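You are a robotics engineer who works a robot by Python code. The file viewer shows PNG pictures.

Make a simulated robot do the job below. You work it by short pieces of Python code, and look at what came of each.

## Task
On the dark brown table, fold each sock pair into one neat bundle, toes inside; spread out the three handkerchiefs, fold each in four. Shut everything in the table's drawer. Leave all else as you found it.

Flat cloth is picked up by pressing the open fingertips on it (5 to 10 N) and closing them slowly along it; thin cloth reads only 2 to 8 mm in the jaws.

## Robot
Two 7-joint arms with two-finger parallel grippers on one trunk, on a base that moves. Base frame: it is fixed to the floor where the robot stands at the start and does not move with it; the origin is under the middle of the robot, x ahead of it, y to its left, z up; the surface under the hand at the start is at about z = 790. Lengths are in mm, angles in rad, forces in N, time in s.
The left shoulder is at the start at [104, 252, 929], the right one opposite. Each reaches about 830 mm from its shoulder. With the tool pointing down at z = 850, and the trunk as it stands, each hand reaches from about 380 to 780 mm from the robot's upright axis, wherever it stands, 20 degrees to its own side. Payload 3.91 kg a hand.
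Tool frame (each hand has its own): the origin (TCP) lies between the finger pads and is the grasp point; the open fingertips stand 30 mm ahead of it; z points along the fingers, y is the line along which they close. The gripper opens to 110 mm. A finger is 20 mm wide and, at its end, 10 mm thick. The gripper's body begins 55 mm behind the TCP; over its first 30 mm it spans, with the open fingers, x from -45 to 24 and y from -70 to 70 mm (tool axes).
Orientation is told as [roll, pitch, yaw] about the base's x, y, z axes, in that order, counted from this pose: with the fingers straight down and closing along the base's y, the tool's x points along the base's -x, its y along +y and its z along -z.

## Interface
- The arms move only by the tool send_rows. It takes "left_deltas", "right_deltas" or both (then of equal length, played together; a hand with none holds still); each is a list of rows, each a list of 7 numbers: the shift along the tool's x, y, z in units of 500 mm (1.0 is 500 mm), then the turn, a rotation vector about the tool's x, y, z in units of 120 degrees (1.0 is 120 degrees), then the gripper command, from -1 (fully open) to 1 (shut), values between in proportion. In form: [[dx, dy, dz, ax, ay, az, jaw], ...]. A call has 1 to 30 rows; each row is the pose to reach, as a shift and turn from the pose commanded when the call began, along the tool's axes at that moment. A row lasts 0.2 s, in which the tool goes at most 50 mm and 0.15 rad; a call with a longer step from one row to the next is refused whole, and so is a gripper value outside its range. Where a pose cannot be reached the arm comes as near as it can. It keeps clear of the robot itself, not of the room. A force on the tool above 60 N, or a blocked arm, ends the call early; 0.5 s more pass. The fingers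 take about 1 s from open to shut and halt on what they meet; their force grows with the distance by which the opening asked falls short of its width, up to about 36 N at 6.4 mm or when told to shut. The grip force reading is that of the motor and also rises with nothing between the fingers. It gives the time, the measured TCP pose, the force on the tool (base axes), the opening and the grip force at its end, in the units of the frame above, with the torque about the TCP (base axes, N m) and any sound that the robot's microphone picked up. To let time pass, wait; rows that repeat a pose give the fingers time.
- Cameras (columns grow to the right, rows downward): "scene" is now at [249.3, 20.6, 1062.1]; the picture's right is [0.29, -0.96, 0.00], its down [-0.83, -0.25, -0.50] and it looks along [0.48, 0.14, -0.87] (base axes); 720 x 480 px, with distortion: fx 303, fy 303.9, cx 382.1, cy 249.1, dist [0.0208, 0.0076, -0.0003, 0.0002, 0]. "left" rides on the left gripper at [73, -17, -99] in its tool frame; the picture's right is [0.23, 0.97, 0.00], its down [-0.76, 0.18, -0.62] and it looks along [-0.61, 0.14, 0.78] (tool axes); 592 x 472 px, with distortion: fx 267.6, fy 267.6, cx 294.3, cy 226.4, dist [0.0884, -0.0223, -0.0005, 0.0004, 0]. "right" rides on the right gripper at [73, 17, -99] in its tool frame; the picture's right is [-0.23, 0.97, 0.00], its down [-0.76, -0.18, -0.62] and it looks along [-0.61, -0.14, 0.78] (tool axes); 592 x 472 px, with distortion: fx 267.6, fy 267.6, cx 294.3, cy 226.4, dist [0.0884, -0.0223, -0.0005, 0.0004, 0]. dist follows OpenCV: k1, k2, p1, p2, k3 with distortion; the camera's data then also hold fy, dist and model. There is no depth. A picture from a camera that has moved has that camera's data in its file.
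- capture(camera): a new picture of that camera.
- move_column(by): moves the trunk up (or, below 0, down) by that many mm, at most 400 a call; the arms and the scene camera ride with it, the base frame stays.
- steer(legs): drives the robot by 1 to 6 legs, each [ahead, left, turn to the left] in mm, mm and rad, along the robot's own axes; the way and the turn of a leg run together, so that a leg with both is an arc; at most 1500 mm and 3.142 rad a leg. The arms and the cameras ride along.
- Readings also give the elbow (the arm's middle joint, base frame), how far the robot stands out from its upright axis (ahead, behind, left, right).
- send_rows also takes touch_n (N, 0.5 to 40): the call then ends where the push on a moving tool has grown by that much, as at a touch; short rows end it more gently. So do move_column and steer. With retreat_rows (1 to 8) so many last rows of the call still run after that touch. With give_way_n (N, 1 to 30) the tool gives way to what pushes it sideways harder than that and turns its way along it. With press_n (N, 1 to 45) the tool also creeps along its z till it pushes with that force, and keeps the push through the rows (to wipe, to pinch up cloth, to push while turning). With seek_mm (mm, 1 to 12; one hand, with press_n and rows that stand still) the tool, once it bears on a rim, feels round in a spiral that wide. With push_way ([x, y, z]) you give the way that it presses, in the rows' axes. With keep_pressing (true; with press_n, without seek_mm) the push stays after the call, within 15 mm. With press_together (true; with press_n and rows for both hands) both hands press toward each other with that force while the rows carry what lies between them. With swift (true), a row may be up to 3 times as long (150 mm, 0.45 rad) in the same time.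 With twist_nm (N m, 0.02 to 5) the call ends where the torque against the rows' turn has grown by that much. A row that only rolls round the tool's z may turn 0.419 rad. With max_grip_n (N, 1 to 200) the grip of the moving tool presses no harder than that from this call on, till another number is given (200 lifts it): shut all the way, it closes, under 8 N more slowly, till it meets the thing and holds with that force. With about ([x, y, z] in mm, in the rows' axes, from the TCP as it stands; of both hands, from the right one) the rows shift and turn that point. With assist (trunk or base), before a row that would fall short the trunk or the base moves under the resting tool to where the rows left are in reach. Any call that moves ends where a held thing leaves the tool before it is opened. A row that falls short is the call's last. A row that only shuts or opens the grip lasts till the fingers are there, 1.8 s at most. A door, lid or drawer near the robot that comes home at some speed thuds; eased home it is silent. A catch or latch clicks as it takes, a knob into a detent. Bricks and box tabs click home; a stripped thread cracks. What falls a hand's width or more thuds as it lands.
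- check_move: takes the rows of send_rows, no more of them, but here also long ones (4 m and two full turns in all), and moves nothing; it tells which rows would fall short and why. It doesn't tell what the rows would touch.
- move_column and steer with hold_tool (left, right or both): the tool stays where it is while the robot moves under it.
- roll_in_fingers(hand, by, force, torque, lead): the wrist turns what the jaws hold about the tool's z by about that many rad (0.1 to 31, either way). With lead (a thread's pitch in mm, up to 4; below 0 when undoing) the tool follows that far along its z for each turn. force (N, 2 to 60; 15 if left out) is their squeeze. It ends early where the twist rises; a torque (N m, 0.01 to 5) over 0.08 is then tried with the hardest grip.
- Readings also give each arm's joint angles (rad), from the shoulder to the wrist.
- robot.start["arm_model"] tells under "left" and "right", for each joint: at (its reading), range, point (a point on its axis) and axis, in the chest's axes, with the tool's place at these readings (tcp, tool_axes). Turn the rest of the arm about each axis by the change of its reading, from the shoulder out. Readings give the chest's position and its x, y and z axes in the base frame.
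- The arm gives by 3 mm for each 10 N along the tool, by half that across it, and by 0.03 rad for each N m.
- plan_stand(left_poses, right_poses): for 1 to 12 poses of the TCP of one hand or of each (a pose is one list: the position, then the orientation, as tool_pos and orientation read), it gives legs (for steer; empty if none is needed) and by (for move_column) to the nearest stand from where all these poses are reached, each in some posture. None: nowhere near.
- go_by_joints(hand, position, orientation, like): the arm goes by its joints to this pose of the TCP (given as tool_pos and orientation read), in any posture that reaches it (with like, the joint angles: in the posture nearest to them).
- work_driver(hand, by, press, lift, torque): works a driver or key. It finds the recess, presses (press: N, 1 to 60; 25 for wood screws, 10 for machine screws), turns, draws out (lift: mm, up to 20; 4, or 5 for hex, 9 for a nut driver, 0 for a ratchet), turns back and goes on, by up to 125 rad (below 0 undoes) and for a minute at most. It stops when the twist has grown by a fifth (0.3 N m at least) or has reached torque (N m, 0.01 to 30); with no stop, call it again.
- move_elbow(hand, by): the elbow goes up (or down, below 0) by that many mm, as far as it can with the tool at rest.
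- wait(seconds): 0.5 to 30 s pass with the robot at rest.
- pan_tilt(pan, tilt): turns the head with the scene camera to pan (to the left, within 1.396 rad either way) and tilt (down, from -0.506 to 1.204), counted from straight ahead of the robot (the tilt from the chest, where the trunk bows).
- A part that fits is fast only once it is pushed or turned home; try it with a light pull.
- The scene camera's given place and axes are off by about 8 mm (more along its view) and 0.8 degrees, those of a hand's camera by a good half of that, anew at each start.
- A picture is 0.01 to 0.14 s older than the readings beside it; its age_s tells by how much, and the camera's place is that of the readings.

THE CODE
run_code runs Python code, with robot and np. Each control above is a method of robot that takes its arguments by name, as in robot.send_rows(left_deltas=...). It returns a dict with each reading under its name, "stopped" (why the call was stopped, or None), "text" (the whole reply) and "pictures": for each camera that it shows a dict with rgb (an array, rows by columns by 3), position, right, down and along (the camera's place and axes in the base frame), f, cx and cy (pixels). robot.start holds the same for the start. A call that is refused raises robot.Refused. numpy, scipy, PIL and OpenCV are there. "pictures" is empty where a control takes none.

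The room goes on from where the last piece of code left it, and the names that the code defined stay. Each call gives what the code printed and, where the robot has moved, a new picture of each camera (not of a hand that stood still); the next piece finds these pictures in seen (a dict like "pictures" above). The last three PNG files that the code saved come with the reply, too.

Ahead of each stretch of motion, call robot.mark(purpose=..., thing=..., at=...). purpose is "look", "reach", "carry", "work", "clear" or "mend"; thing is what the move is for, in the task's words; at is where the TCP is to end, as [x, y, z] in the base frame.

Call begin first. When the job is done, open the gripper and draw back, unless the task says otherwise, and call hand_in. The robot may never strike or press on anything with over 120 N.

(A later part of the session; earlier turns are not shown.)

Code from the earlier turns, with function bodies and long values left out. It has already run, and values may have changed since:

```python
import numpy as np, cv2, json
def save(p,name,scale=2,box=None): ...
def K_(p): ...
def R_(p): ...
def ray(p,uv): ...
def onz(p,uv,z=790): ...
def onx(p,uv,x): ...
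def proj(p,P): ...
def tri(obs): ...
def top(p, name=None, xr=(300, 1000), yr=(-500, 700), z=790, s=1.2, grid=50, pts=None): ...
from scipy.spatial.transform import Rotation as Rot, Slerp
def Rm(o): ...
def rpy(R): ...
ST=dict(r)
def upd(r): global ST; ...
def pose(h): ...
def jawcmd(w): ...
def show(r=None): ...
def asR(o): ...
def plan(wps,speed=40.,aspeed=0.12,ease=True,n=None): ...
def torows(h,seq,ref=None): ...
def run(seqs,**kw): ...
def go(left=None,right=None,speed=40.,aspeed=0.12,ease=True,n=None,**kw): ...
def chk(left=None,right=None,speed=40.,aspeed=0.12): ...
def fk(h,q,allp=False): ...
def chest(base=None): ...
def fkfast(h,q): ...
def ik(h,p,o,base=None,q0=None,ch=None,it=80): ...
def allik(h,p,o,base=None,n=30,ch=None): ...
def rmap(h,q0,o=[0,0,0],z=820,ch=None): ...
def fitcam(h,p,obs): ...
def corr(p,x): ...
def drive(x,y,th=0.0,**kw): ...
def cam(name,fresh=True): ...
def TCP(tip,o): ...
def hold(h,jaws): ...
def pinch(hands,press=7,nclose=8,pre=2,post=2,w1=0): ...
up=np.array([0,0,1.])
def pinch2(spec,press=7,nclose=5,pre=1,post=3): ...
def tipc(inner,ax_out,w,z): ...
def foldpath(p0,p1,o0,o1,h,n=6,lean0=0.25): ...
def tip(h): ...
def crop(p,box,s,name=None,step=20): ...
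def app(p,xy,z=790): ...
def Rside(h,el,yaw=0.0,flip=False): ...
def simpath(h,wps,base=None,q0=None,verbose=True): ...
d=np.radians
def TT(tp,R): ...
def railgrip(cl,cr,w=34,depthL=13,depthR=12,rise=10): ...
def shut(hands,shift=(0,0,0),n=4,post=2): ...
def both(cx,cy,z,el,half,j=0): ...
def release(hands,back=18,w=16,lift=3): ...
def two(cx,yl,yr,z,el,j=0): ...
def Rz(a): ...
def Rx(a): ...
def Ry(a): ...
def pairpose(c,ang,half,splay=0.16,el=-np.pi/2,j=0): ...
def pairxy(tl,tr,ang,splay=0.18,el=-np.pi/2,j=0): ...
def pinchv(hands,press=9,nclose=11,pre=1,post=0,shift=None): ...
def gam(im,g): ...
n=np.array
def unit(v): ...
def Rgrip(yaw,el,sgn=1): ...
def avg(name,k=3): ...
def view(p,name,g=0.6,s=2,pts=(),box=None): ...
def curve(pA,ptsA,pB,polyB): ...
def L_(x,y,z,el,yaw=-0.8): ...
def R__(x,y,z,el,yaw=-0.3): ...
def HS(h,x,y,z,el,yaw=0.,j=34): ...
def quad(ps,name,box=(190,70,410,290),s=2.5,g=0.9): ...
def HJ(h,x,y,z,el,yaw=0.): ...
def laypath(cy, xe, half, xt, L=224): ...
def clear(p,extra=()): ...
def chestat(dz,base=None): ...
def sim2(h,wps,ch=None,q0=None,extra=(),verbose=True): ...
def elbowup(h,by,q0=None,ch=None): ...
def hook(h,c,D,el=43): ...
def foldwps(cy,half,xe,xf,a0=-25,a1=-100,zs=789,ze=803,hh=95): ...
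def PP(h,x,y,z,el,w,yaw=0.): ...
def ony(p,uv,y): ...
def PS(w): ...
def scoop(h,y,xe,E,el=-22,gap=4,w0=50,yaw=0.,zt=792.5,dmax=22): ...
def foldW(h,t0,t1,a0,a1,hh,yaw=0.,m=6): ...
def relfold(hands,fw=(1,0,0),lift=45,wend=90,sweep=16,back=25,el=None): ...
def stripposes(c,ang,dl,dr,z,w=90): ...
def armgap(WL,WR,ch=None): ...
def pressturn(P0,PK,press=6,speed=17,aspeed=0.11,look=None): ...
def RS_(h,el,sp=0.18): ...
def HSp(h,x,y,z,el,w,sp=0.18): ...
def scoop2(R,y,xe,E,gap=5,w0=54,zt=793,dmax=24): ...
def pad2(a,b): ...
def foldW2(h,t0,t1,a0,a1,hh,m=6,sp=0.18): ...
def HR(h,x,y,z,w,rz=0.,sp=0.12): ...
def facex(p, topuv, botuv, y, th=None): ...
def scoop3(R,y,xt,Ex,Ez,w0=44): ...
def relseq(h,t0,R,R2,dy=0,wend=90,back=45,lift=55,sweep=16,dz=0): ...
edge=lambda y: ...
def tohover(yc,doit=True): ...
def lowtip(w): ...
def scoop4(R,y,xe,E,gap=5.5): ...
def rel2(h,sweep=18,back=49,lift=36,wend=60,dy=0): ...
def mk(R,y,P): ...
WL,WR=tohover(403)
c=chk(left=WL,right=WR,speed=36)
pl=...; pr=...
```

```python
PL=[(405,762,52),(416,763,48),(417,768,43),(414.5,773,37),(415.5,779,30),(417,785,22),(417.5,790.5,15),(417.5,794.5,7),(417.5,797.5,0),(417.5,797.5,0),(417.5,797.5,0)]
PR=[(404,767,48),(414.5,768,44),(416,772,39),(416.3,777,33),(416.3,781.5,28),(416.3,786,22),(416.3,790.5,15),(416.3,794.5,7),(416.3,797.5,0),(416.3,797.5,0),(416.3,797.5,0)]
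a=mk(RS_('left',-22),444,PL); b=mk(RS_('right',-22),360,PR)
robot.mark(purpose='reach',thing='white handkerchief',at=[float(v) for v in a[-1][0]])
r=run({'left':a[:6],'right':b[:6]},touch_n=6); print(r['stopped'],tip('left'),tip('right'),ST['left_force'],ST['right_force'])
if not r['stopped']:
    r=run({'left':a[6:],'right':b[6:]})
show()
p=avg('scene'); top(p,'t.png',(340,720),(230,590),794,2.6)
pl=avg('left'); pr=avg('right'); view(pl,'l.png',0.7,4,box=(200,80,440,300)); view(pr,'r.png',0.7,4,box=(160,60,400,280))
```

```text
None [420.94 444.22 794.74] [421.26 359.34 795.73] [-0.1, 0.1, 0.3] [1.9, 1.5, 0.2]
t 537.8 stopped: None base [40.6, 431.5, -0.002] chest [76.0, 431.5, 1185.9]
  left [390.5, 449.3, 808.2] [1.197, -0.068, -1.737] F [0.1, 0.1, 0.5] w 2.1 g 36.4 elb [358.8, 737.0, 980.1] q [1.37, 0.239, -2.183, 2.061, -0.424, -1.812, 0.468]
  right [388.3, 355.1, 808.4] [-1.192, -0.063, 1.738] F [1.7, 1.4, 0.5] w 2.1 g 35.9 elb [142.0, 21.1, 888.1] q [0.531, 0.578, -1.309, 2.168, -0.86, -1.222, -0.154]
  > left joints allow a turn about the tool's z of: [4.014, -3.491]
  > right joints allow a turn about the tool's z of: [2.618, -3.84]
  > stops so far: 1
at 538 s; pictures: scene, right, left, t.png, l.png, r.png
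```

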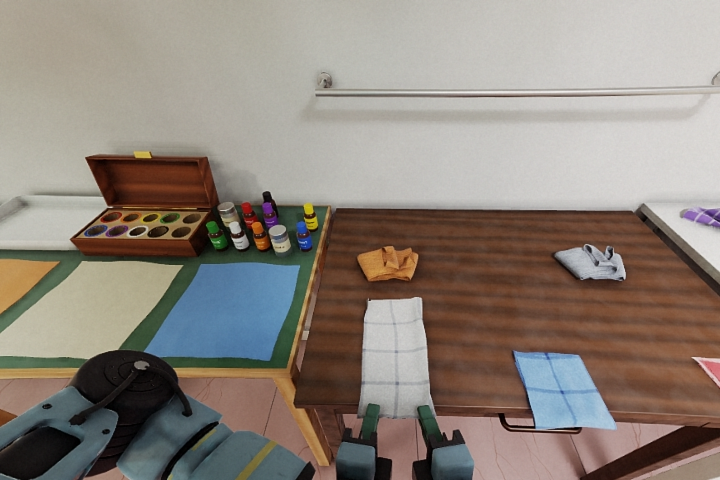

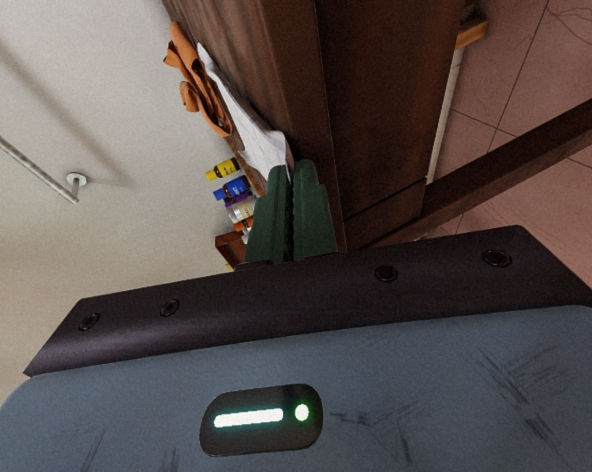

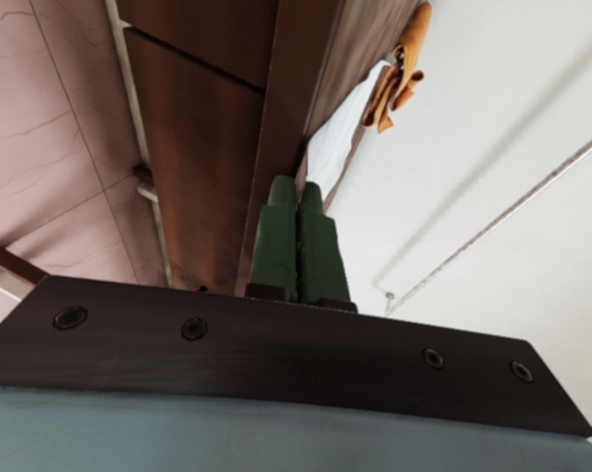

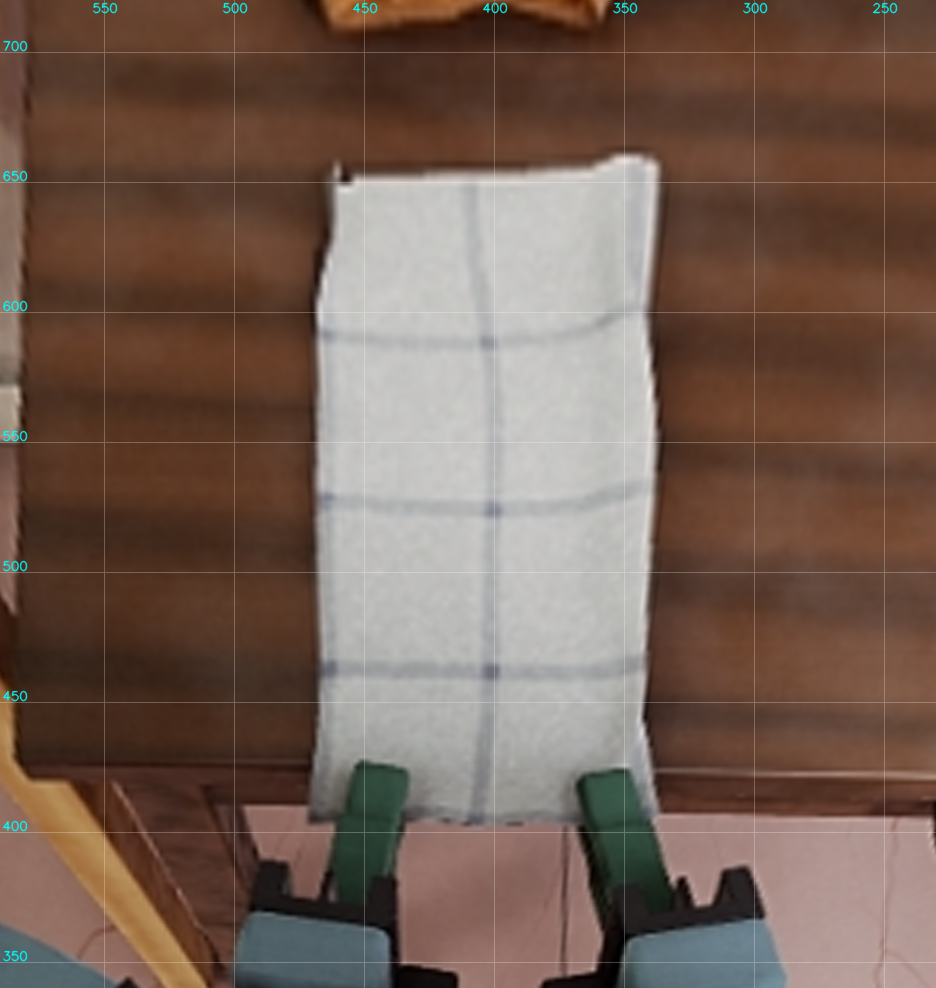

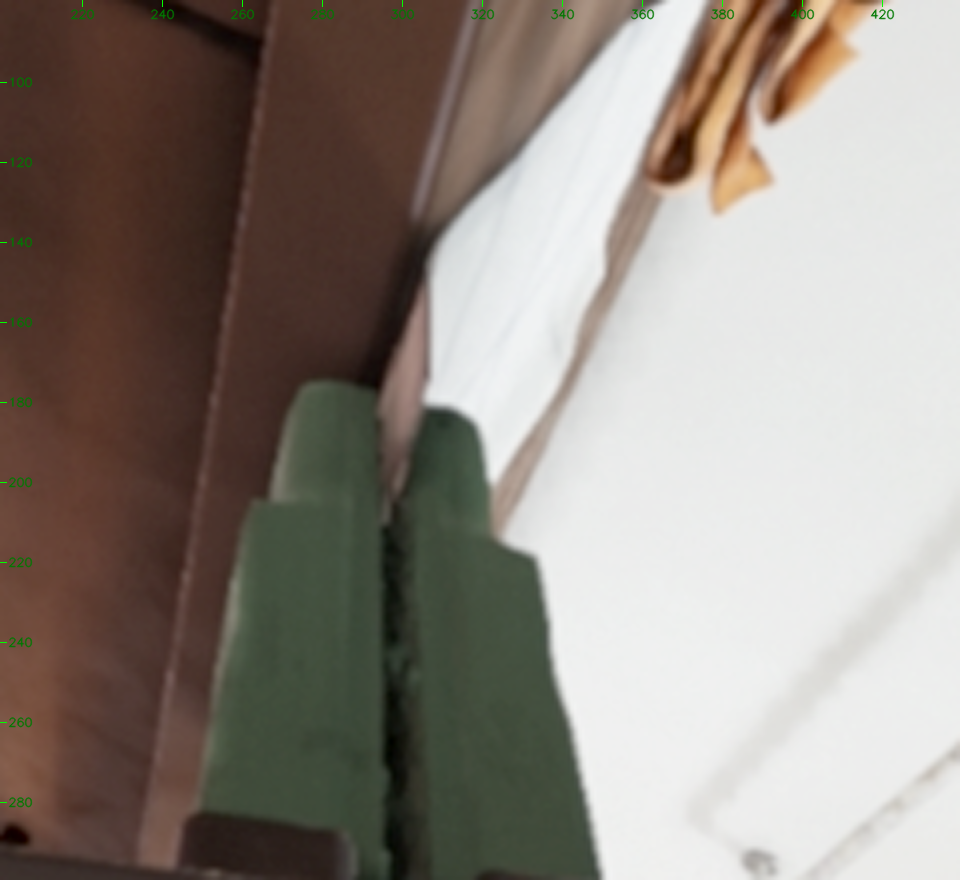

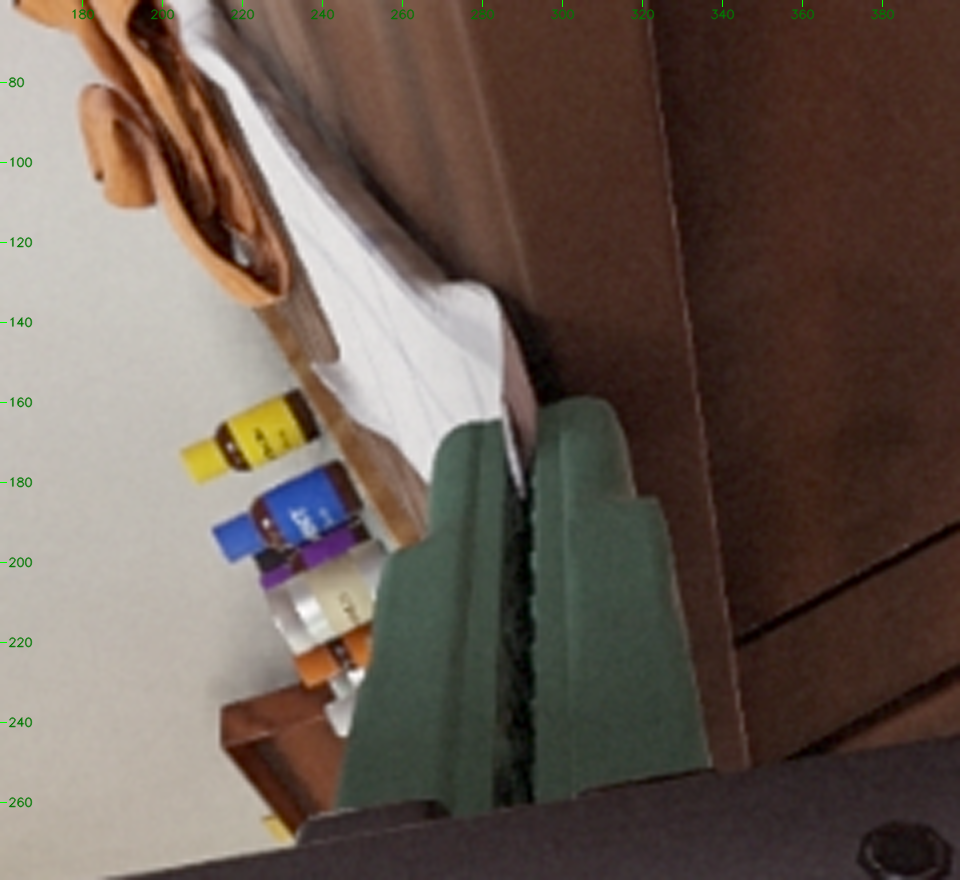

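```python
tl,tr=tip('left'),tip('right')
WL=[HSp('left',*(tl+[-1,0,16]),-24,0)]+foldW2('left',tl+[0,0,10],(629,441.5,806),-24,-100,85)
WR=[HSp('right',*(tr+[-1,0,16]),-24,0)]+foldW2('right',tr+[0,0,10],(634,357,806),-24,-100,85)
print(armgap(WL,WR)); print(sim2('left',WL,verbose=False)[1:],sim2('right',WR,verbose=False)[1:])
c=chk(left=WL,right=WR,speed=22)
if 'every row' in c['text']:
    robot.mark(purpose='work',thing='white handkerchief',at=[float(v) for v in WL[-1][0]])
    r=go(left=WL,right=WR,speed=22); show()
    p=avg('scene'); top(p,'t.png',(440,740),(260,550),796,3)
    pl=avg('left'); pr=avg('right'); view(pl,'l.png',0.7,2); view(pr,'r.png',0.7,2)
```

```text
[(121, 0), (122, 0), (122, 0), (122, 0), (122, 0), (122, 0), (123, 0)]
(0.29914141877783196, np.float64(211.65491585920785), np.float64(198.79553570960366)) (0.14500840211801935, np.float64(179.0965357339752), np.float64(200.4358200539009))
18 rows: every row is in reach
t 542.1 stopped: None base [40.6, 431.5, -0.002] chest [76.0, 431.2, 1185.3]
  left [633.9, 446.6, 835.1] [-0.175, -0.178, -1.545] F [0.0, -0.2, 0.1] w 2.1 g 36.3 elb [410.0, 646.0, 1072.0] q [1.62, -0.021, -1.347, 0.653, 1.431, -1.461, -0.925]
  right [640.0, 352.2, 835.2] [0.175, -0.178, 1.546] F [-0.7, -0.4, 0.3] w 2.1 g 35.8 elb [389.0, 195.3, 1021.8] q [1.41, 0.009, -0.714, 0.773, 0.838, -1.712, -1.072]
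  > left joints allow a turn about the tool's z of: [2.094, -3.84]
  > right joints allow a turn about the tool's z of: [4.363, -1.92]
  > stops so far: 1
at 542 s; pictures: scene, right, left, t.png, l.png, r.png
```

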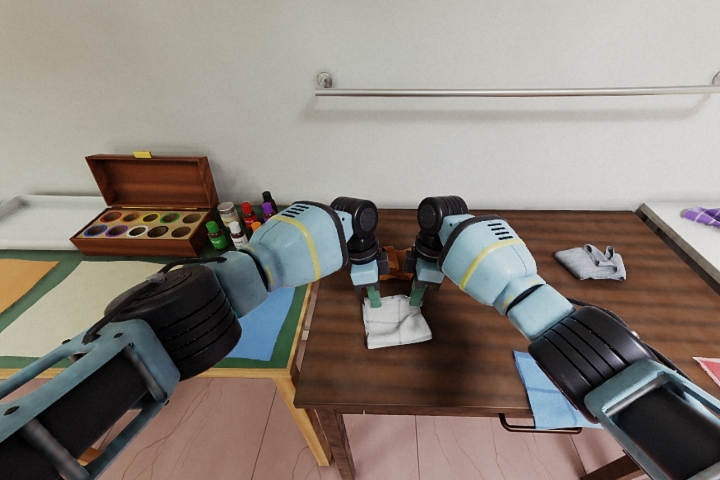

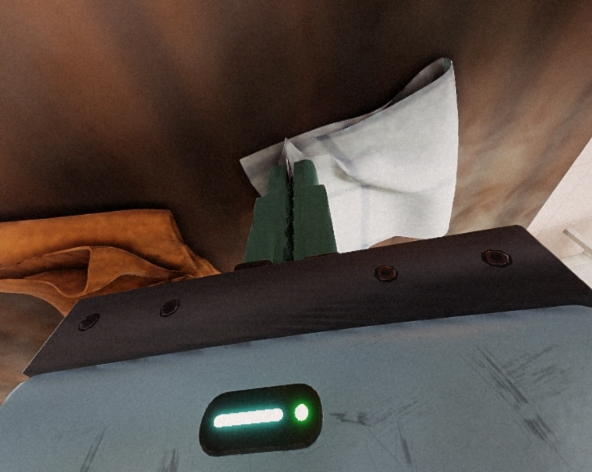

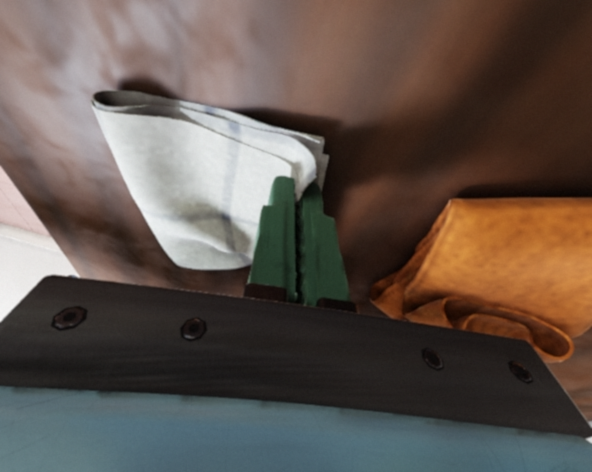

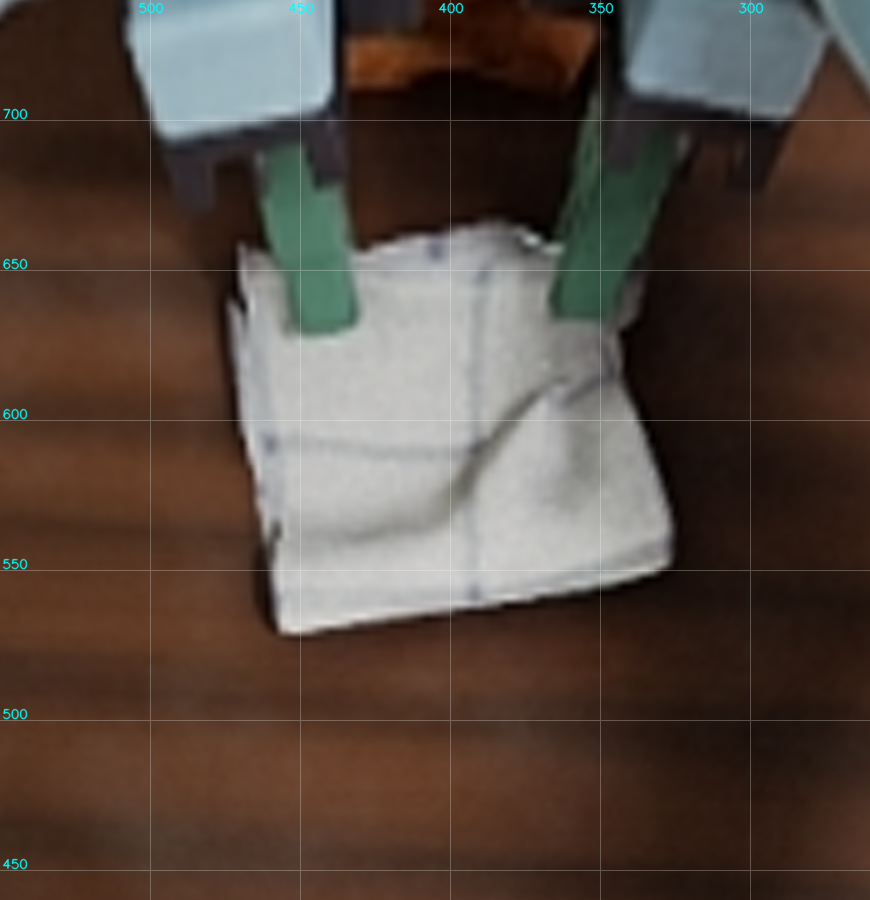

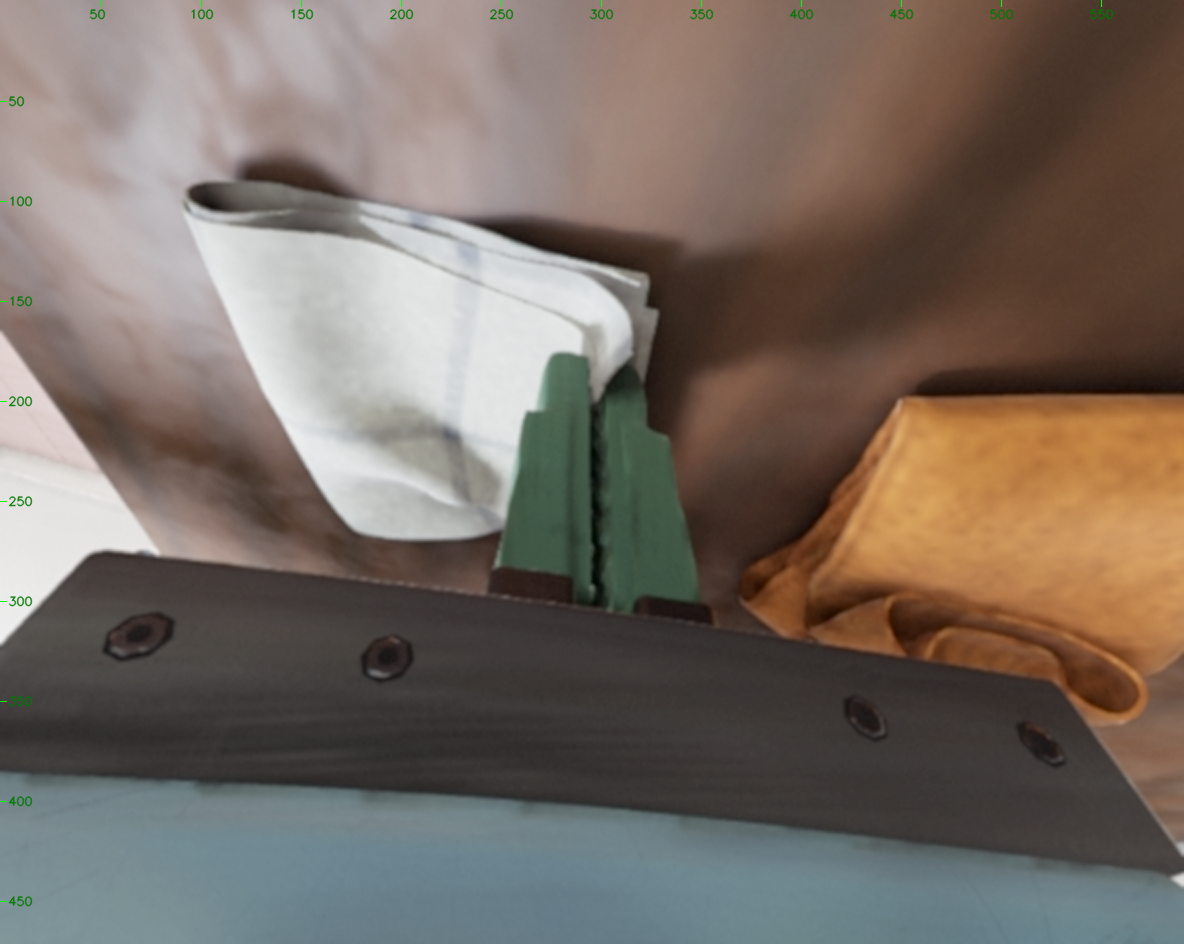

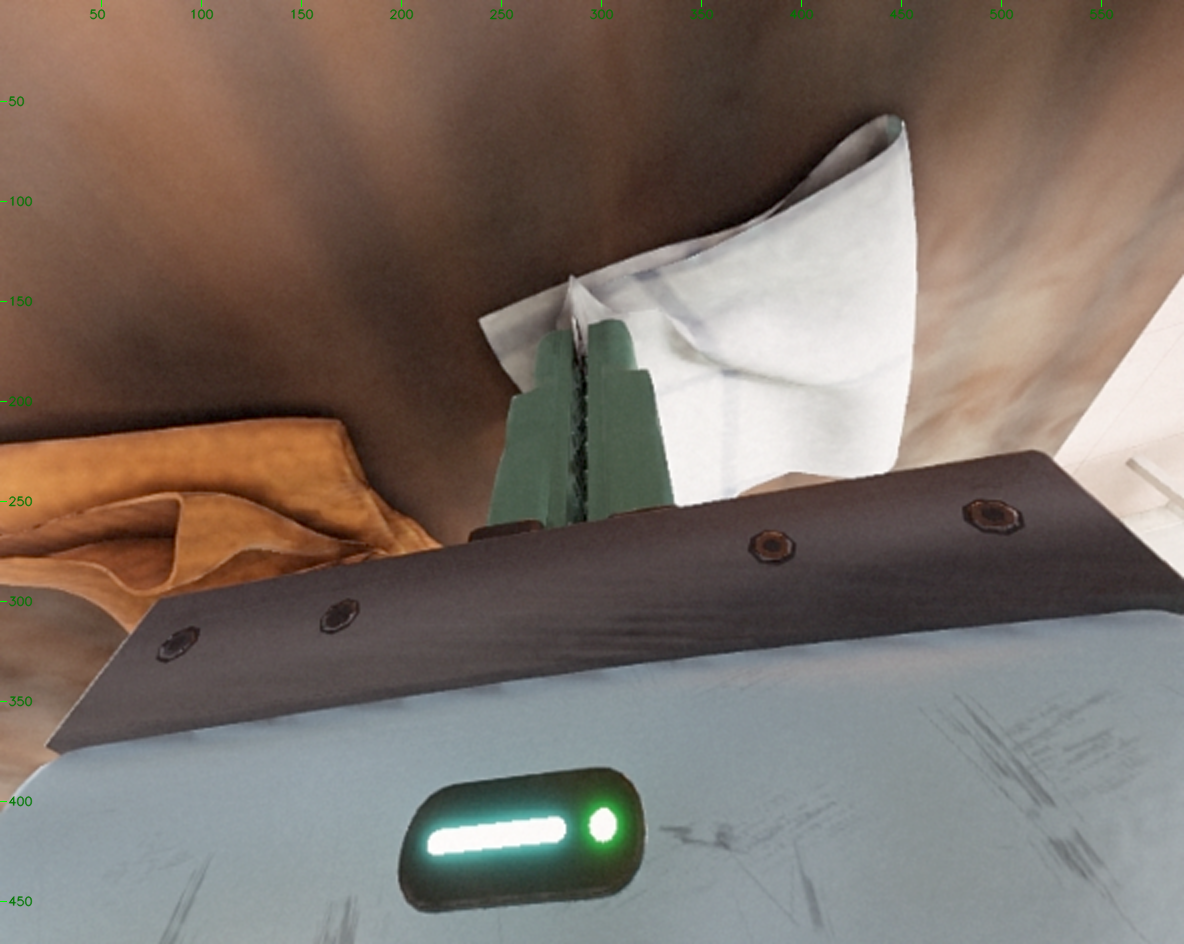

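```python
print('bottom far R',onz(pr,(239,159),796).round(1), onz(pr,(239,159),802).round(1))
print('bottom far L',onz(pl,(324,137),798).round(1),onz(pl,(328,154),794).round(1))
print('top corner R',onx(pr,(285,137),636).round(1))
view(p,'s.png',0.9,8,box=(350,280,450,360))
print('fold R',tri([(pr,(451,61)),(p,(431.5,338))]))
print('fold L',tri([(pl,(92,101)),(p,(368,349))]))
print(tip('left'),tip('right'))
view(pr,'r.png',1.0,4,box=(220,40,480,260)); view(pl,'l.png',1.0,4,box=(80,70,350,290))
```

```text
bottom far R [658.9 342.4 796. ] [658.  338.8 802. ]
bottom far L [633.7 472.9 798. ] [638.4 462.9 794. ]
top corner R [636.  297.6 868.1]
fold R (array([550.71, 327.77, 798.84]), [array([ 1.3, -2.5]), array([-0.5, -0.2])])
fold L (array([524.58, 455.42, 802.03]), [array([-0.6, -1. ]), array([ 0.2, -0.1])])
[628.81 441.24 806.02] [634.91 357.56 806.12]
at 542 s; pictures: s.png, r.png, l.png
```

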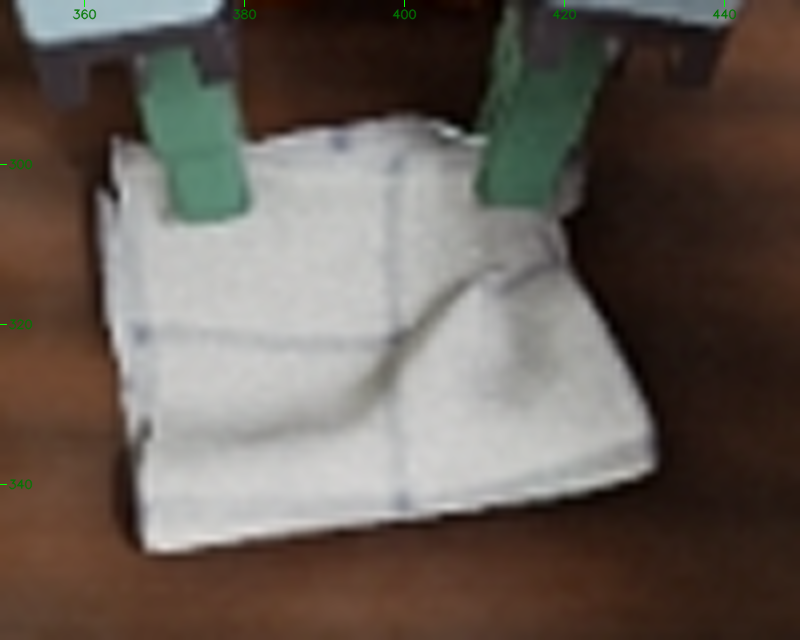

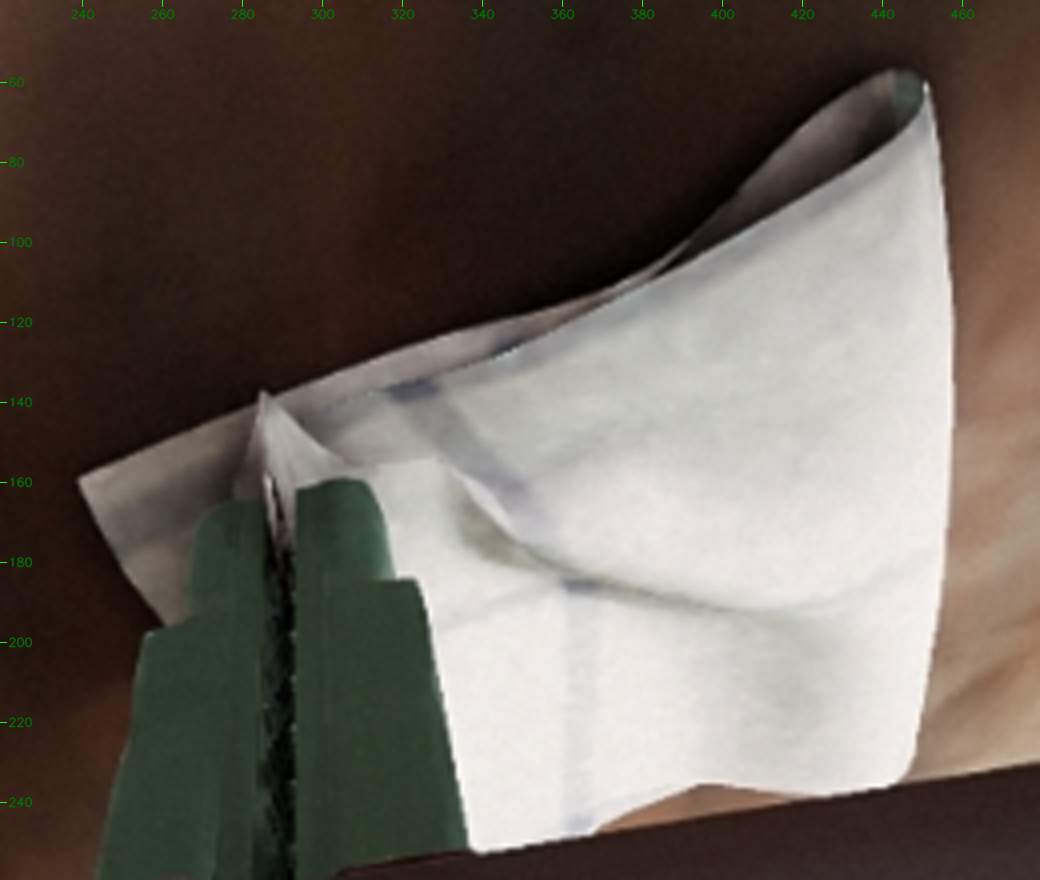

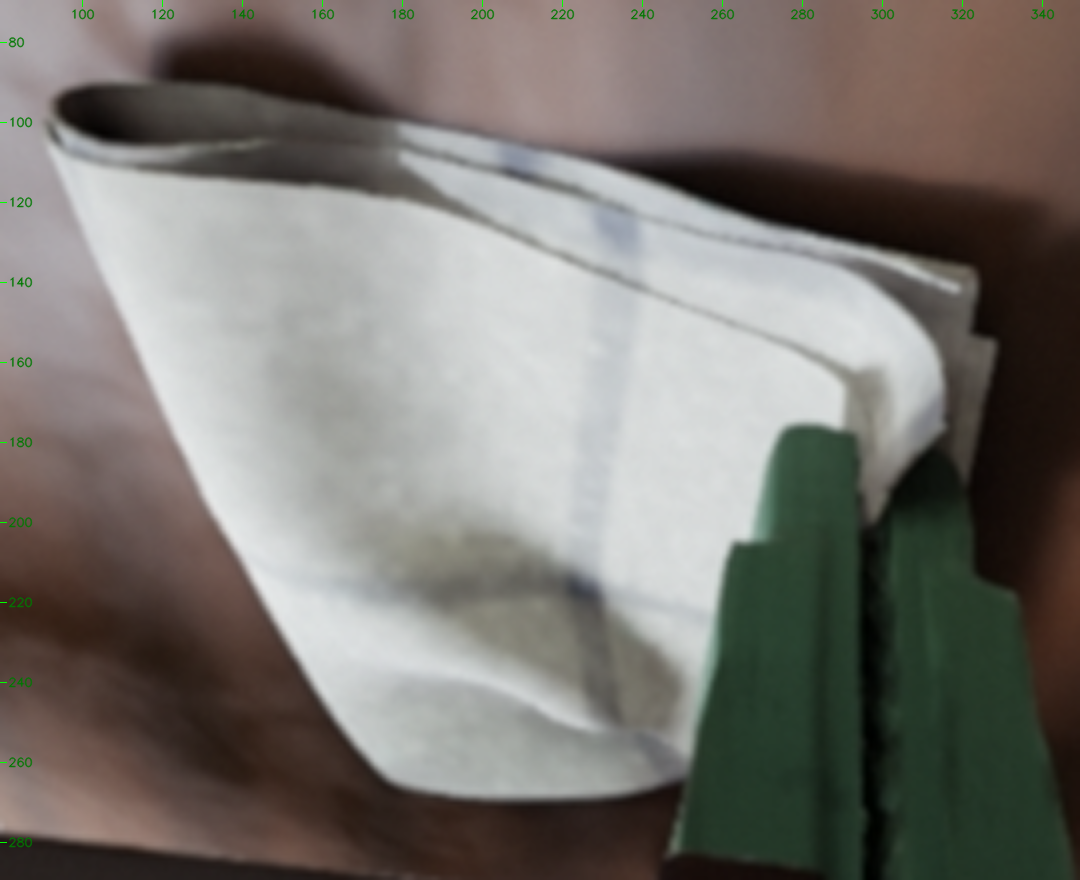

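```python
def HRz(h,x,y,z,el,w,rz,sp=0.18): R=Rz(rz)@RS_(h,el,sp); return (TT([x,y,z],R),R,w)
WL=[HRz('left',629,442,812,-99,0,0.08),HRz('left',629,443,806,-98,0,0.16)]
WR=[HRz('right',644,359.5,813,-99,0,0.08),HRz('right',651,361,806,-98,0,0.16)]
print(armgap(WL,WR)); c=chk(left=WL,right=WR,speed=6)
if 'every row' in c['text']:
    robot.mark(purpose='work',thing='white handkerchief',at=[float(v) for v in WR[-1][0]])
    r=go(left=WL,right=WR,speed=6); show()
    p=avg('scene'); top(p,'t.png',(440,740),(260,550),796,3)
    pl=avg('left'); pr=avg('right'); view(pr,'r.png',1.0,4,box=(220,40,480,260)); view(pl,'l.png',1.0,4,box=(80,50,350,290))
```

```text
[(122, 0), (123, 0)]
5 rows: every row is in reach
t 543.6 stopped: None base [40.6, 431.5, -0.002] chest [76.0, 431.2, 1185.4]
  left [632.1, 448.9, 834.8] [-0.145, -0.18, -1.381] F [0.3, -0.5, 0.3] w 2.1 g 36.0 elb [410.9, 672.1, 1067.9] q [1.609, 0.059, -1.375, 0.813, 1.424, -1.398, -0.681]
  right [655.6, 355.9, 835.5] [0.146, -0.178, 1.697] F [-0.8, 0.0, 0.5] w 2.1 g 36.3 elb [400.1, 216.9, 1049.0] q [1.499, -0.058, -0.742, 0.565, 0.836, -1.646, -1.285]
  > left joints allow a turn about the tool's z of: [2.269, -3.665]
  > right joints allow a turn about the tool's z of: [4.363, -1.745]
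  > stops so far: 1
at 544 s; pictures: scene, right, left, t.png, r.png, l.png
```

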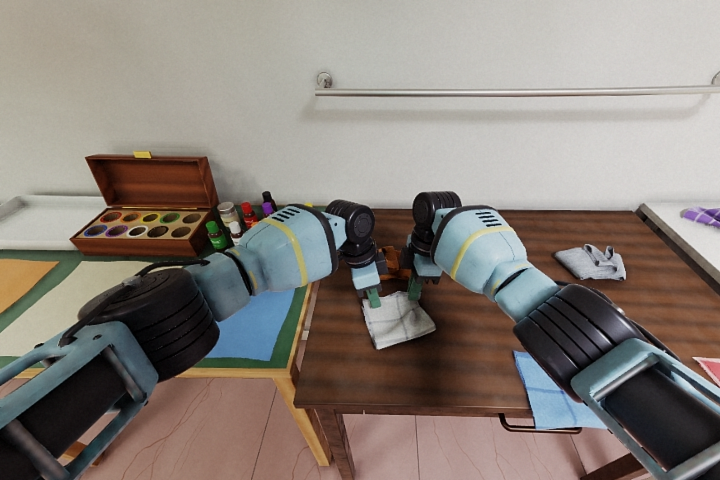

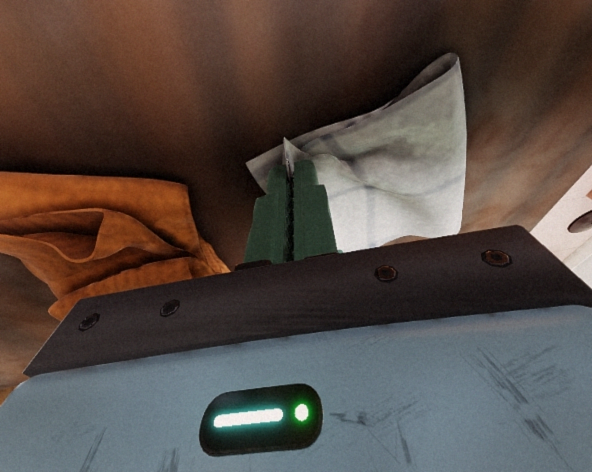

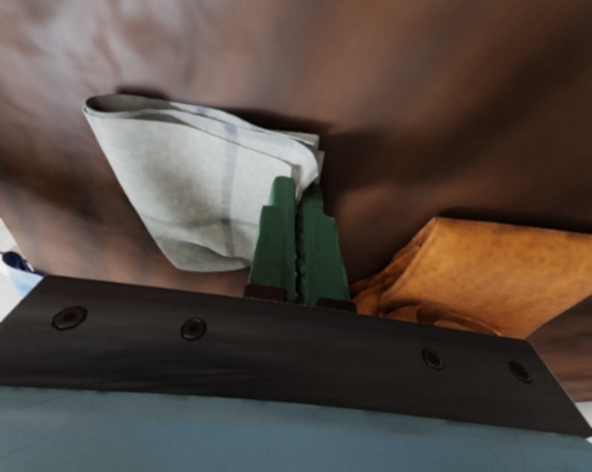

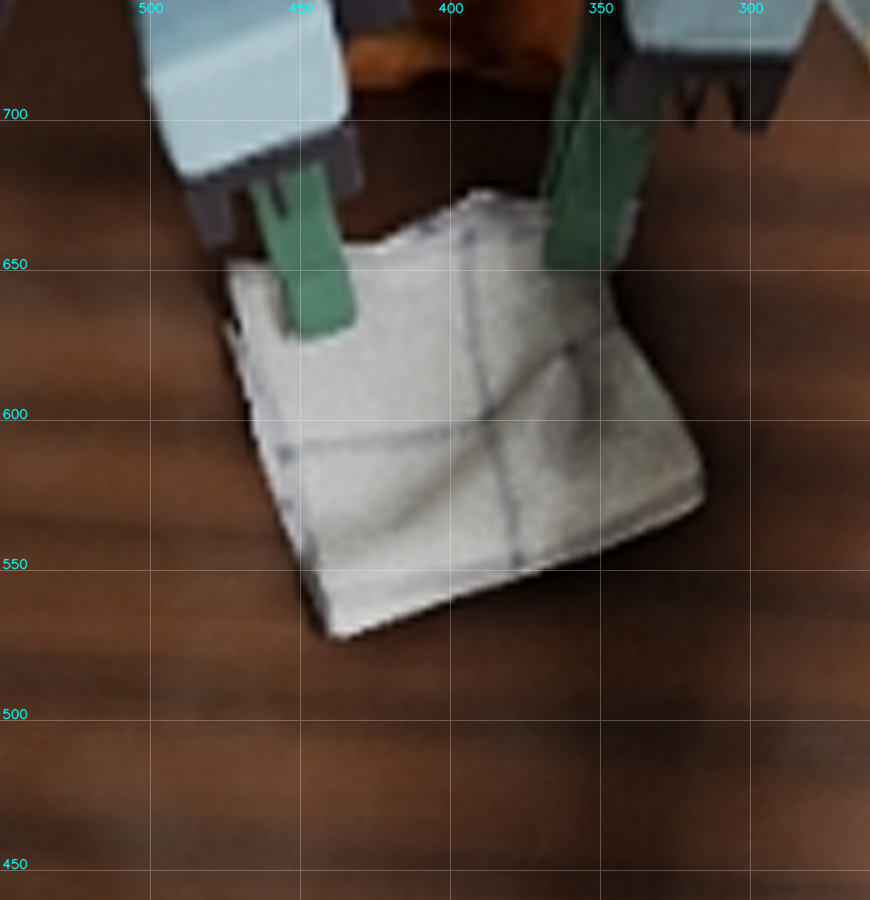

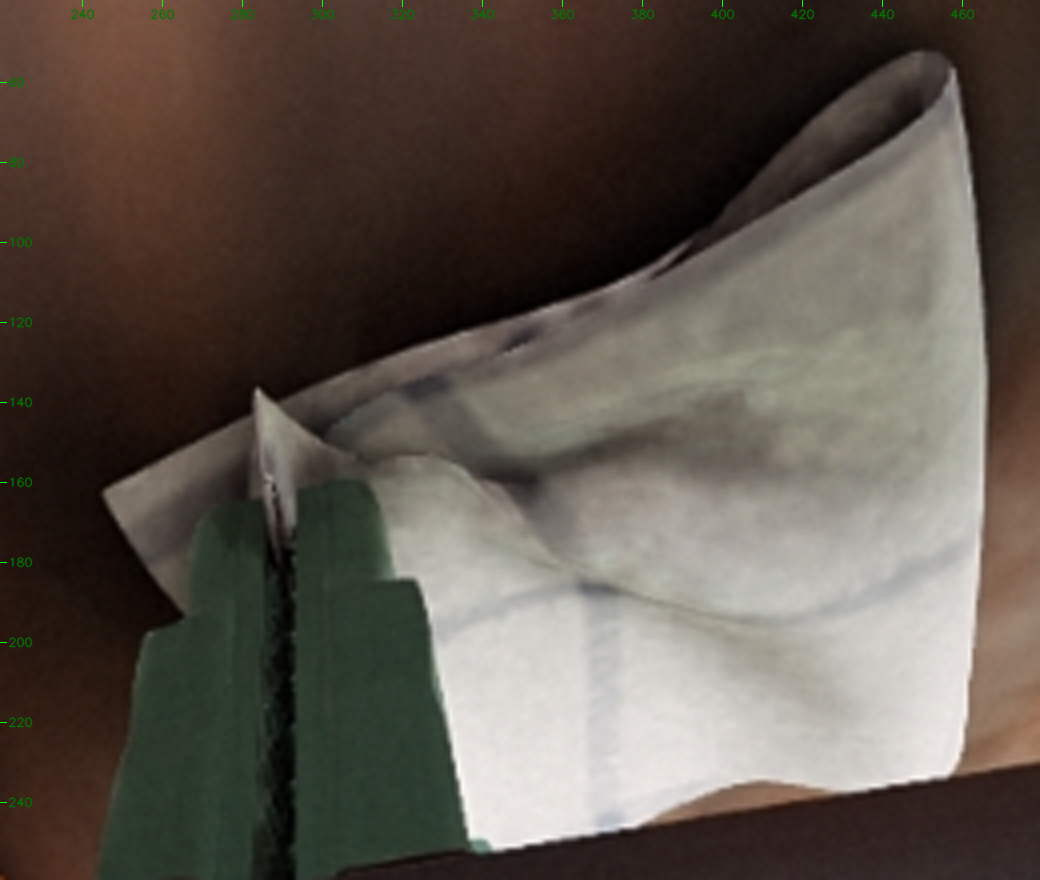

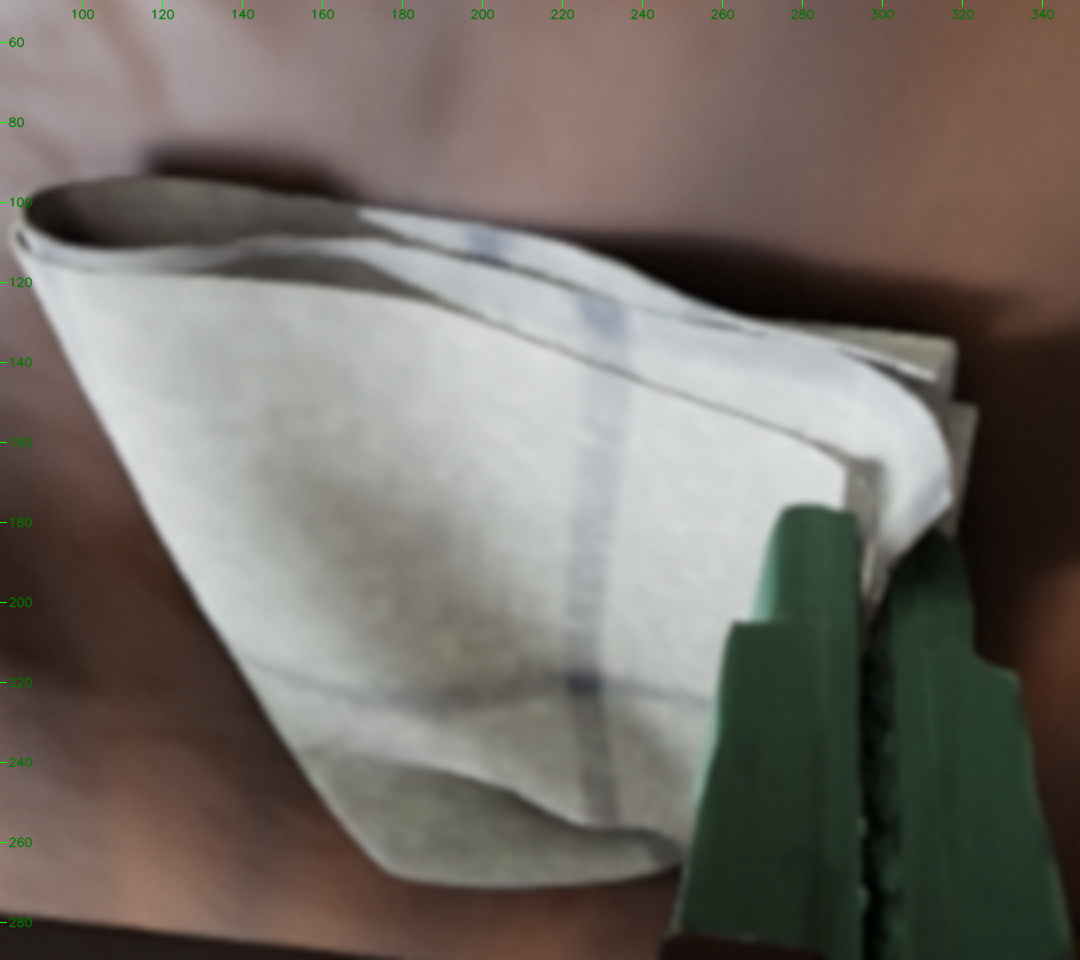

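```python
def relu(h,ang,R2,sweep=16,end=(-28,0,24),wend=50):
    t0=tip(h); R=pose(h)[1]; sl=Slerp([0,1],Rot.from_matrix([R,R2])); u=n([np.cos(ang),np.sin(ang),0]); v=n([-np.sin(ang),np.cos(ang),0])
    P=[(4,0,0,8,0.15),(8,0,0,16,0.4),(sweep-3,0,0,21,0.7),(sweep+3,0,0,24,1),(sweep+6,0,6,26,1),(sweep+2,0.2*end[1],22,38,1),((sweep+end[0])/2,0.7*end[1],end[2]+2,(40+wend)/2,1),(end[0],end[1],end[2],wend,1)]
    return [(TT(t0+a*u+b*v+up*c,sl(t).as_matrix()),sl(t).as_matrix(),w) for a,b,c,w,t in P]
ang=d(19)
a=relu('left',ang,Rz(ang)@RS_('left',-90,0.16),sweep=16,end=(-29,2,20))
a+= [HRz('left',601,435.5,812,-90,50,ang,0.16),HRz('left',601,435.5,800,-90,50,ang,0.16)]
print(armgap(a,[(*pose('right'),0)]*len(a)))
c=robot.check_move(left_deltas=torows('left',a)); print(c['text'])
if 'every row' in c['text']:
    robot.mark(purpose='work',thing='white handkerchief',at=[float(v) for v in a[-1][0]])
    r=run({'left':a})
    r=upd(robot.send_rows(left_deltas=hold('left',[50]*3),press_n=5,keep_pressing=True)); show(); print(tip('left'))
    p=avg('scene'); top(p,'t.png',(440,740),(260,550),796,3)
    pl=avg('left'); pr=avg('right'); view(pr,'r.png',1.0,4,box=(220,40,480,260)); view(pl,'l.png',1.0,2)
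```

```text
[(124, 0), (124, 0), (124, 0), (124, 0), (124, 0), (126, 0), (127, 0), (131, 0), (130, 0), (130, 0)]
every row is in reach
t 547.0 stopped: None base [40.6, 431.5, -0.002] chest [75.7, 431.3, 1185.4]
  left [599.1, 438.8, 825.0] [0.001, -0.157, -1.241] F [0.1, 1.0, 4.2] w 49.8 g 0.4 elb [405.0, 711.0, 1054.1] q [1.574, 0.175, -1.454, 1.189, 1.232, -1.316, -0.232]
  right [655.5, 356.1, 835.8] [0.145, -0.178, 1.697] F [-0.8, -0.5, 0.4] w 2.1 g 36.2 elb [400.1, 216.9, 1049.0] q [1.499, -0.058, -0.742, 0.567, 0.836, -1.646, -1.283]
  > left joints allow a turn about the tool's z of: [2.793, -3.84]
  > stops so far: 1
[600.65 434.37 795.37]
at 547 s; pictures: scene, left, t.png, r.png, l.png
```

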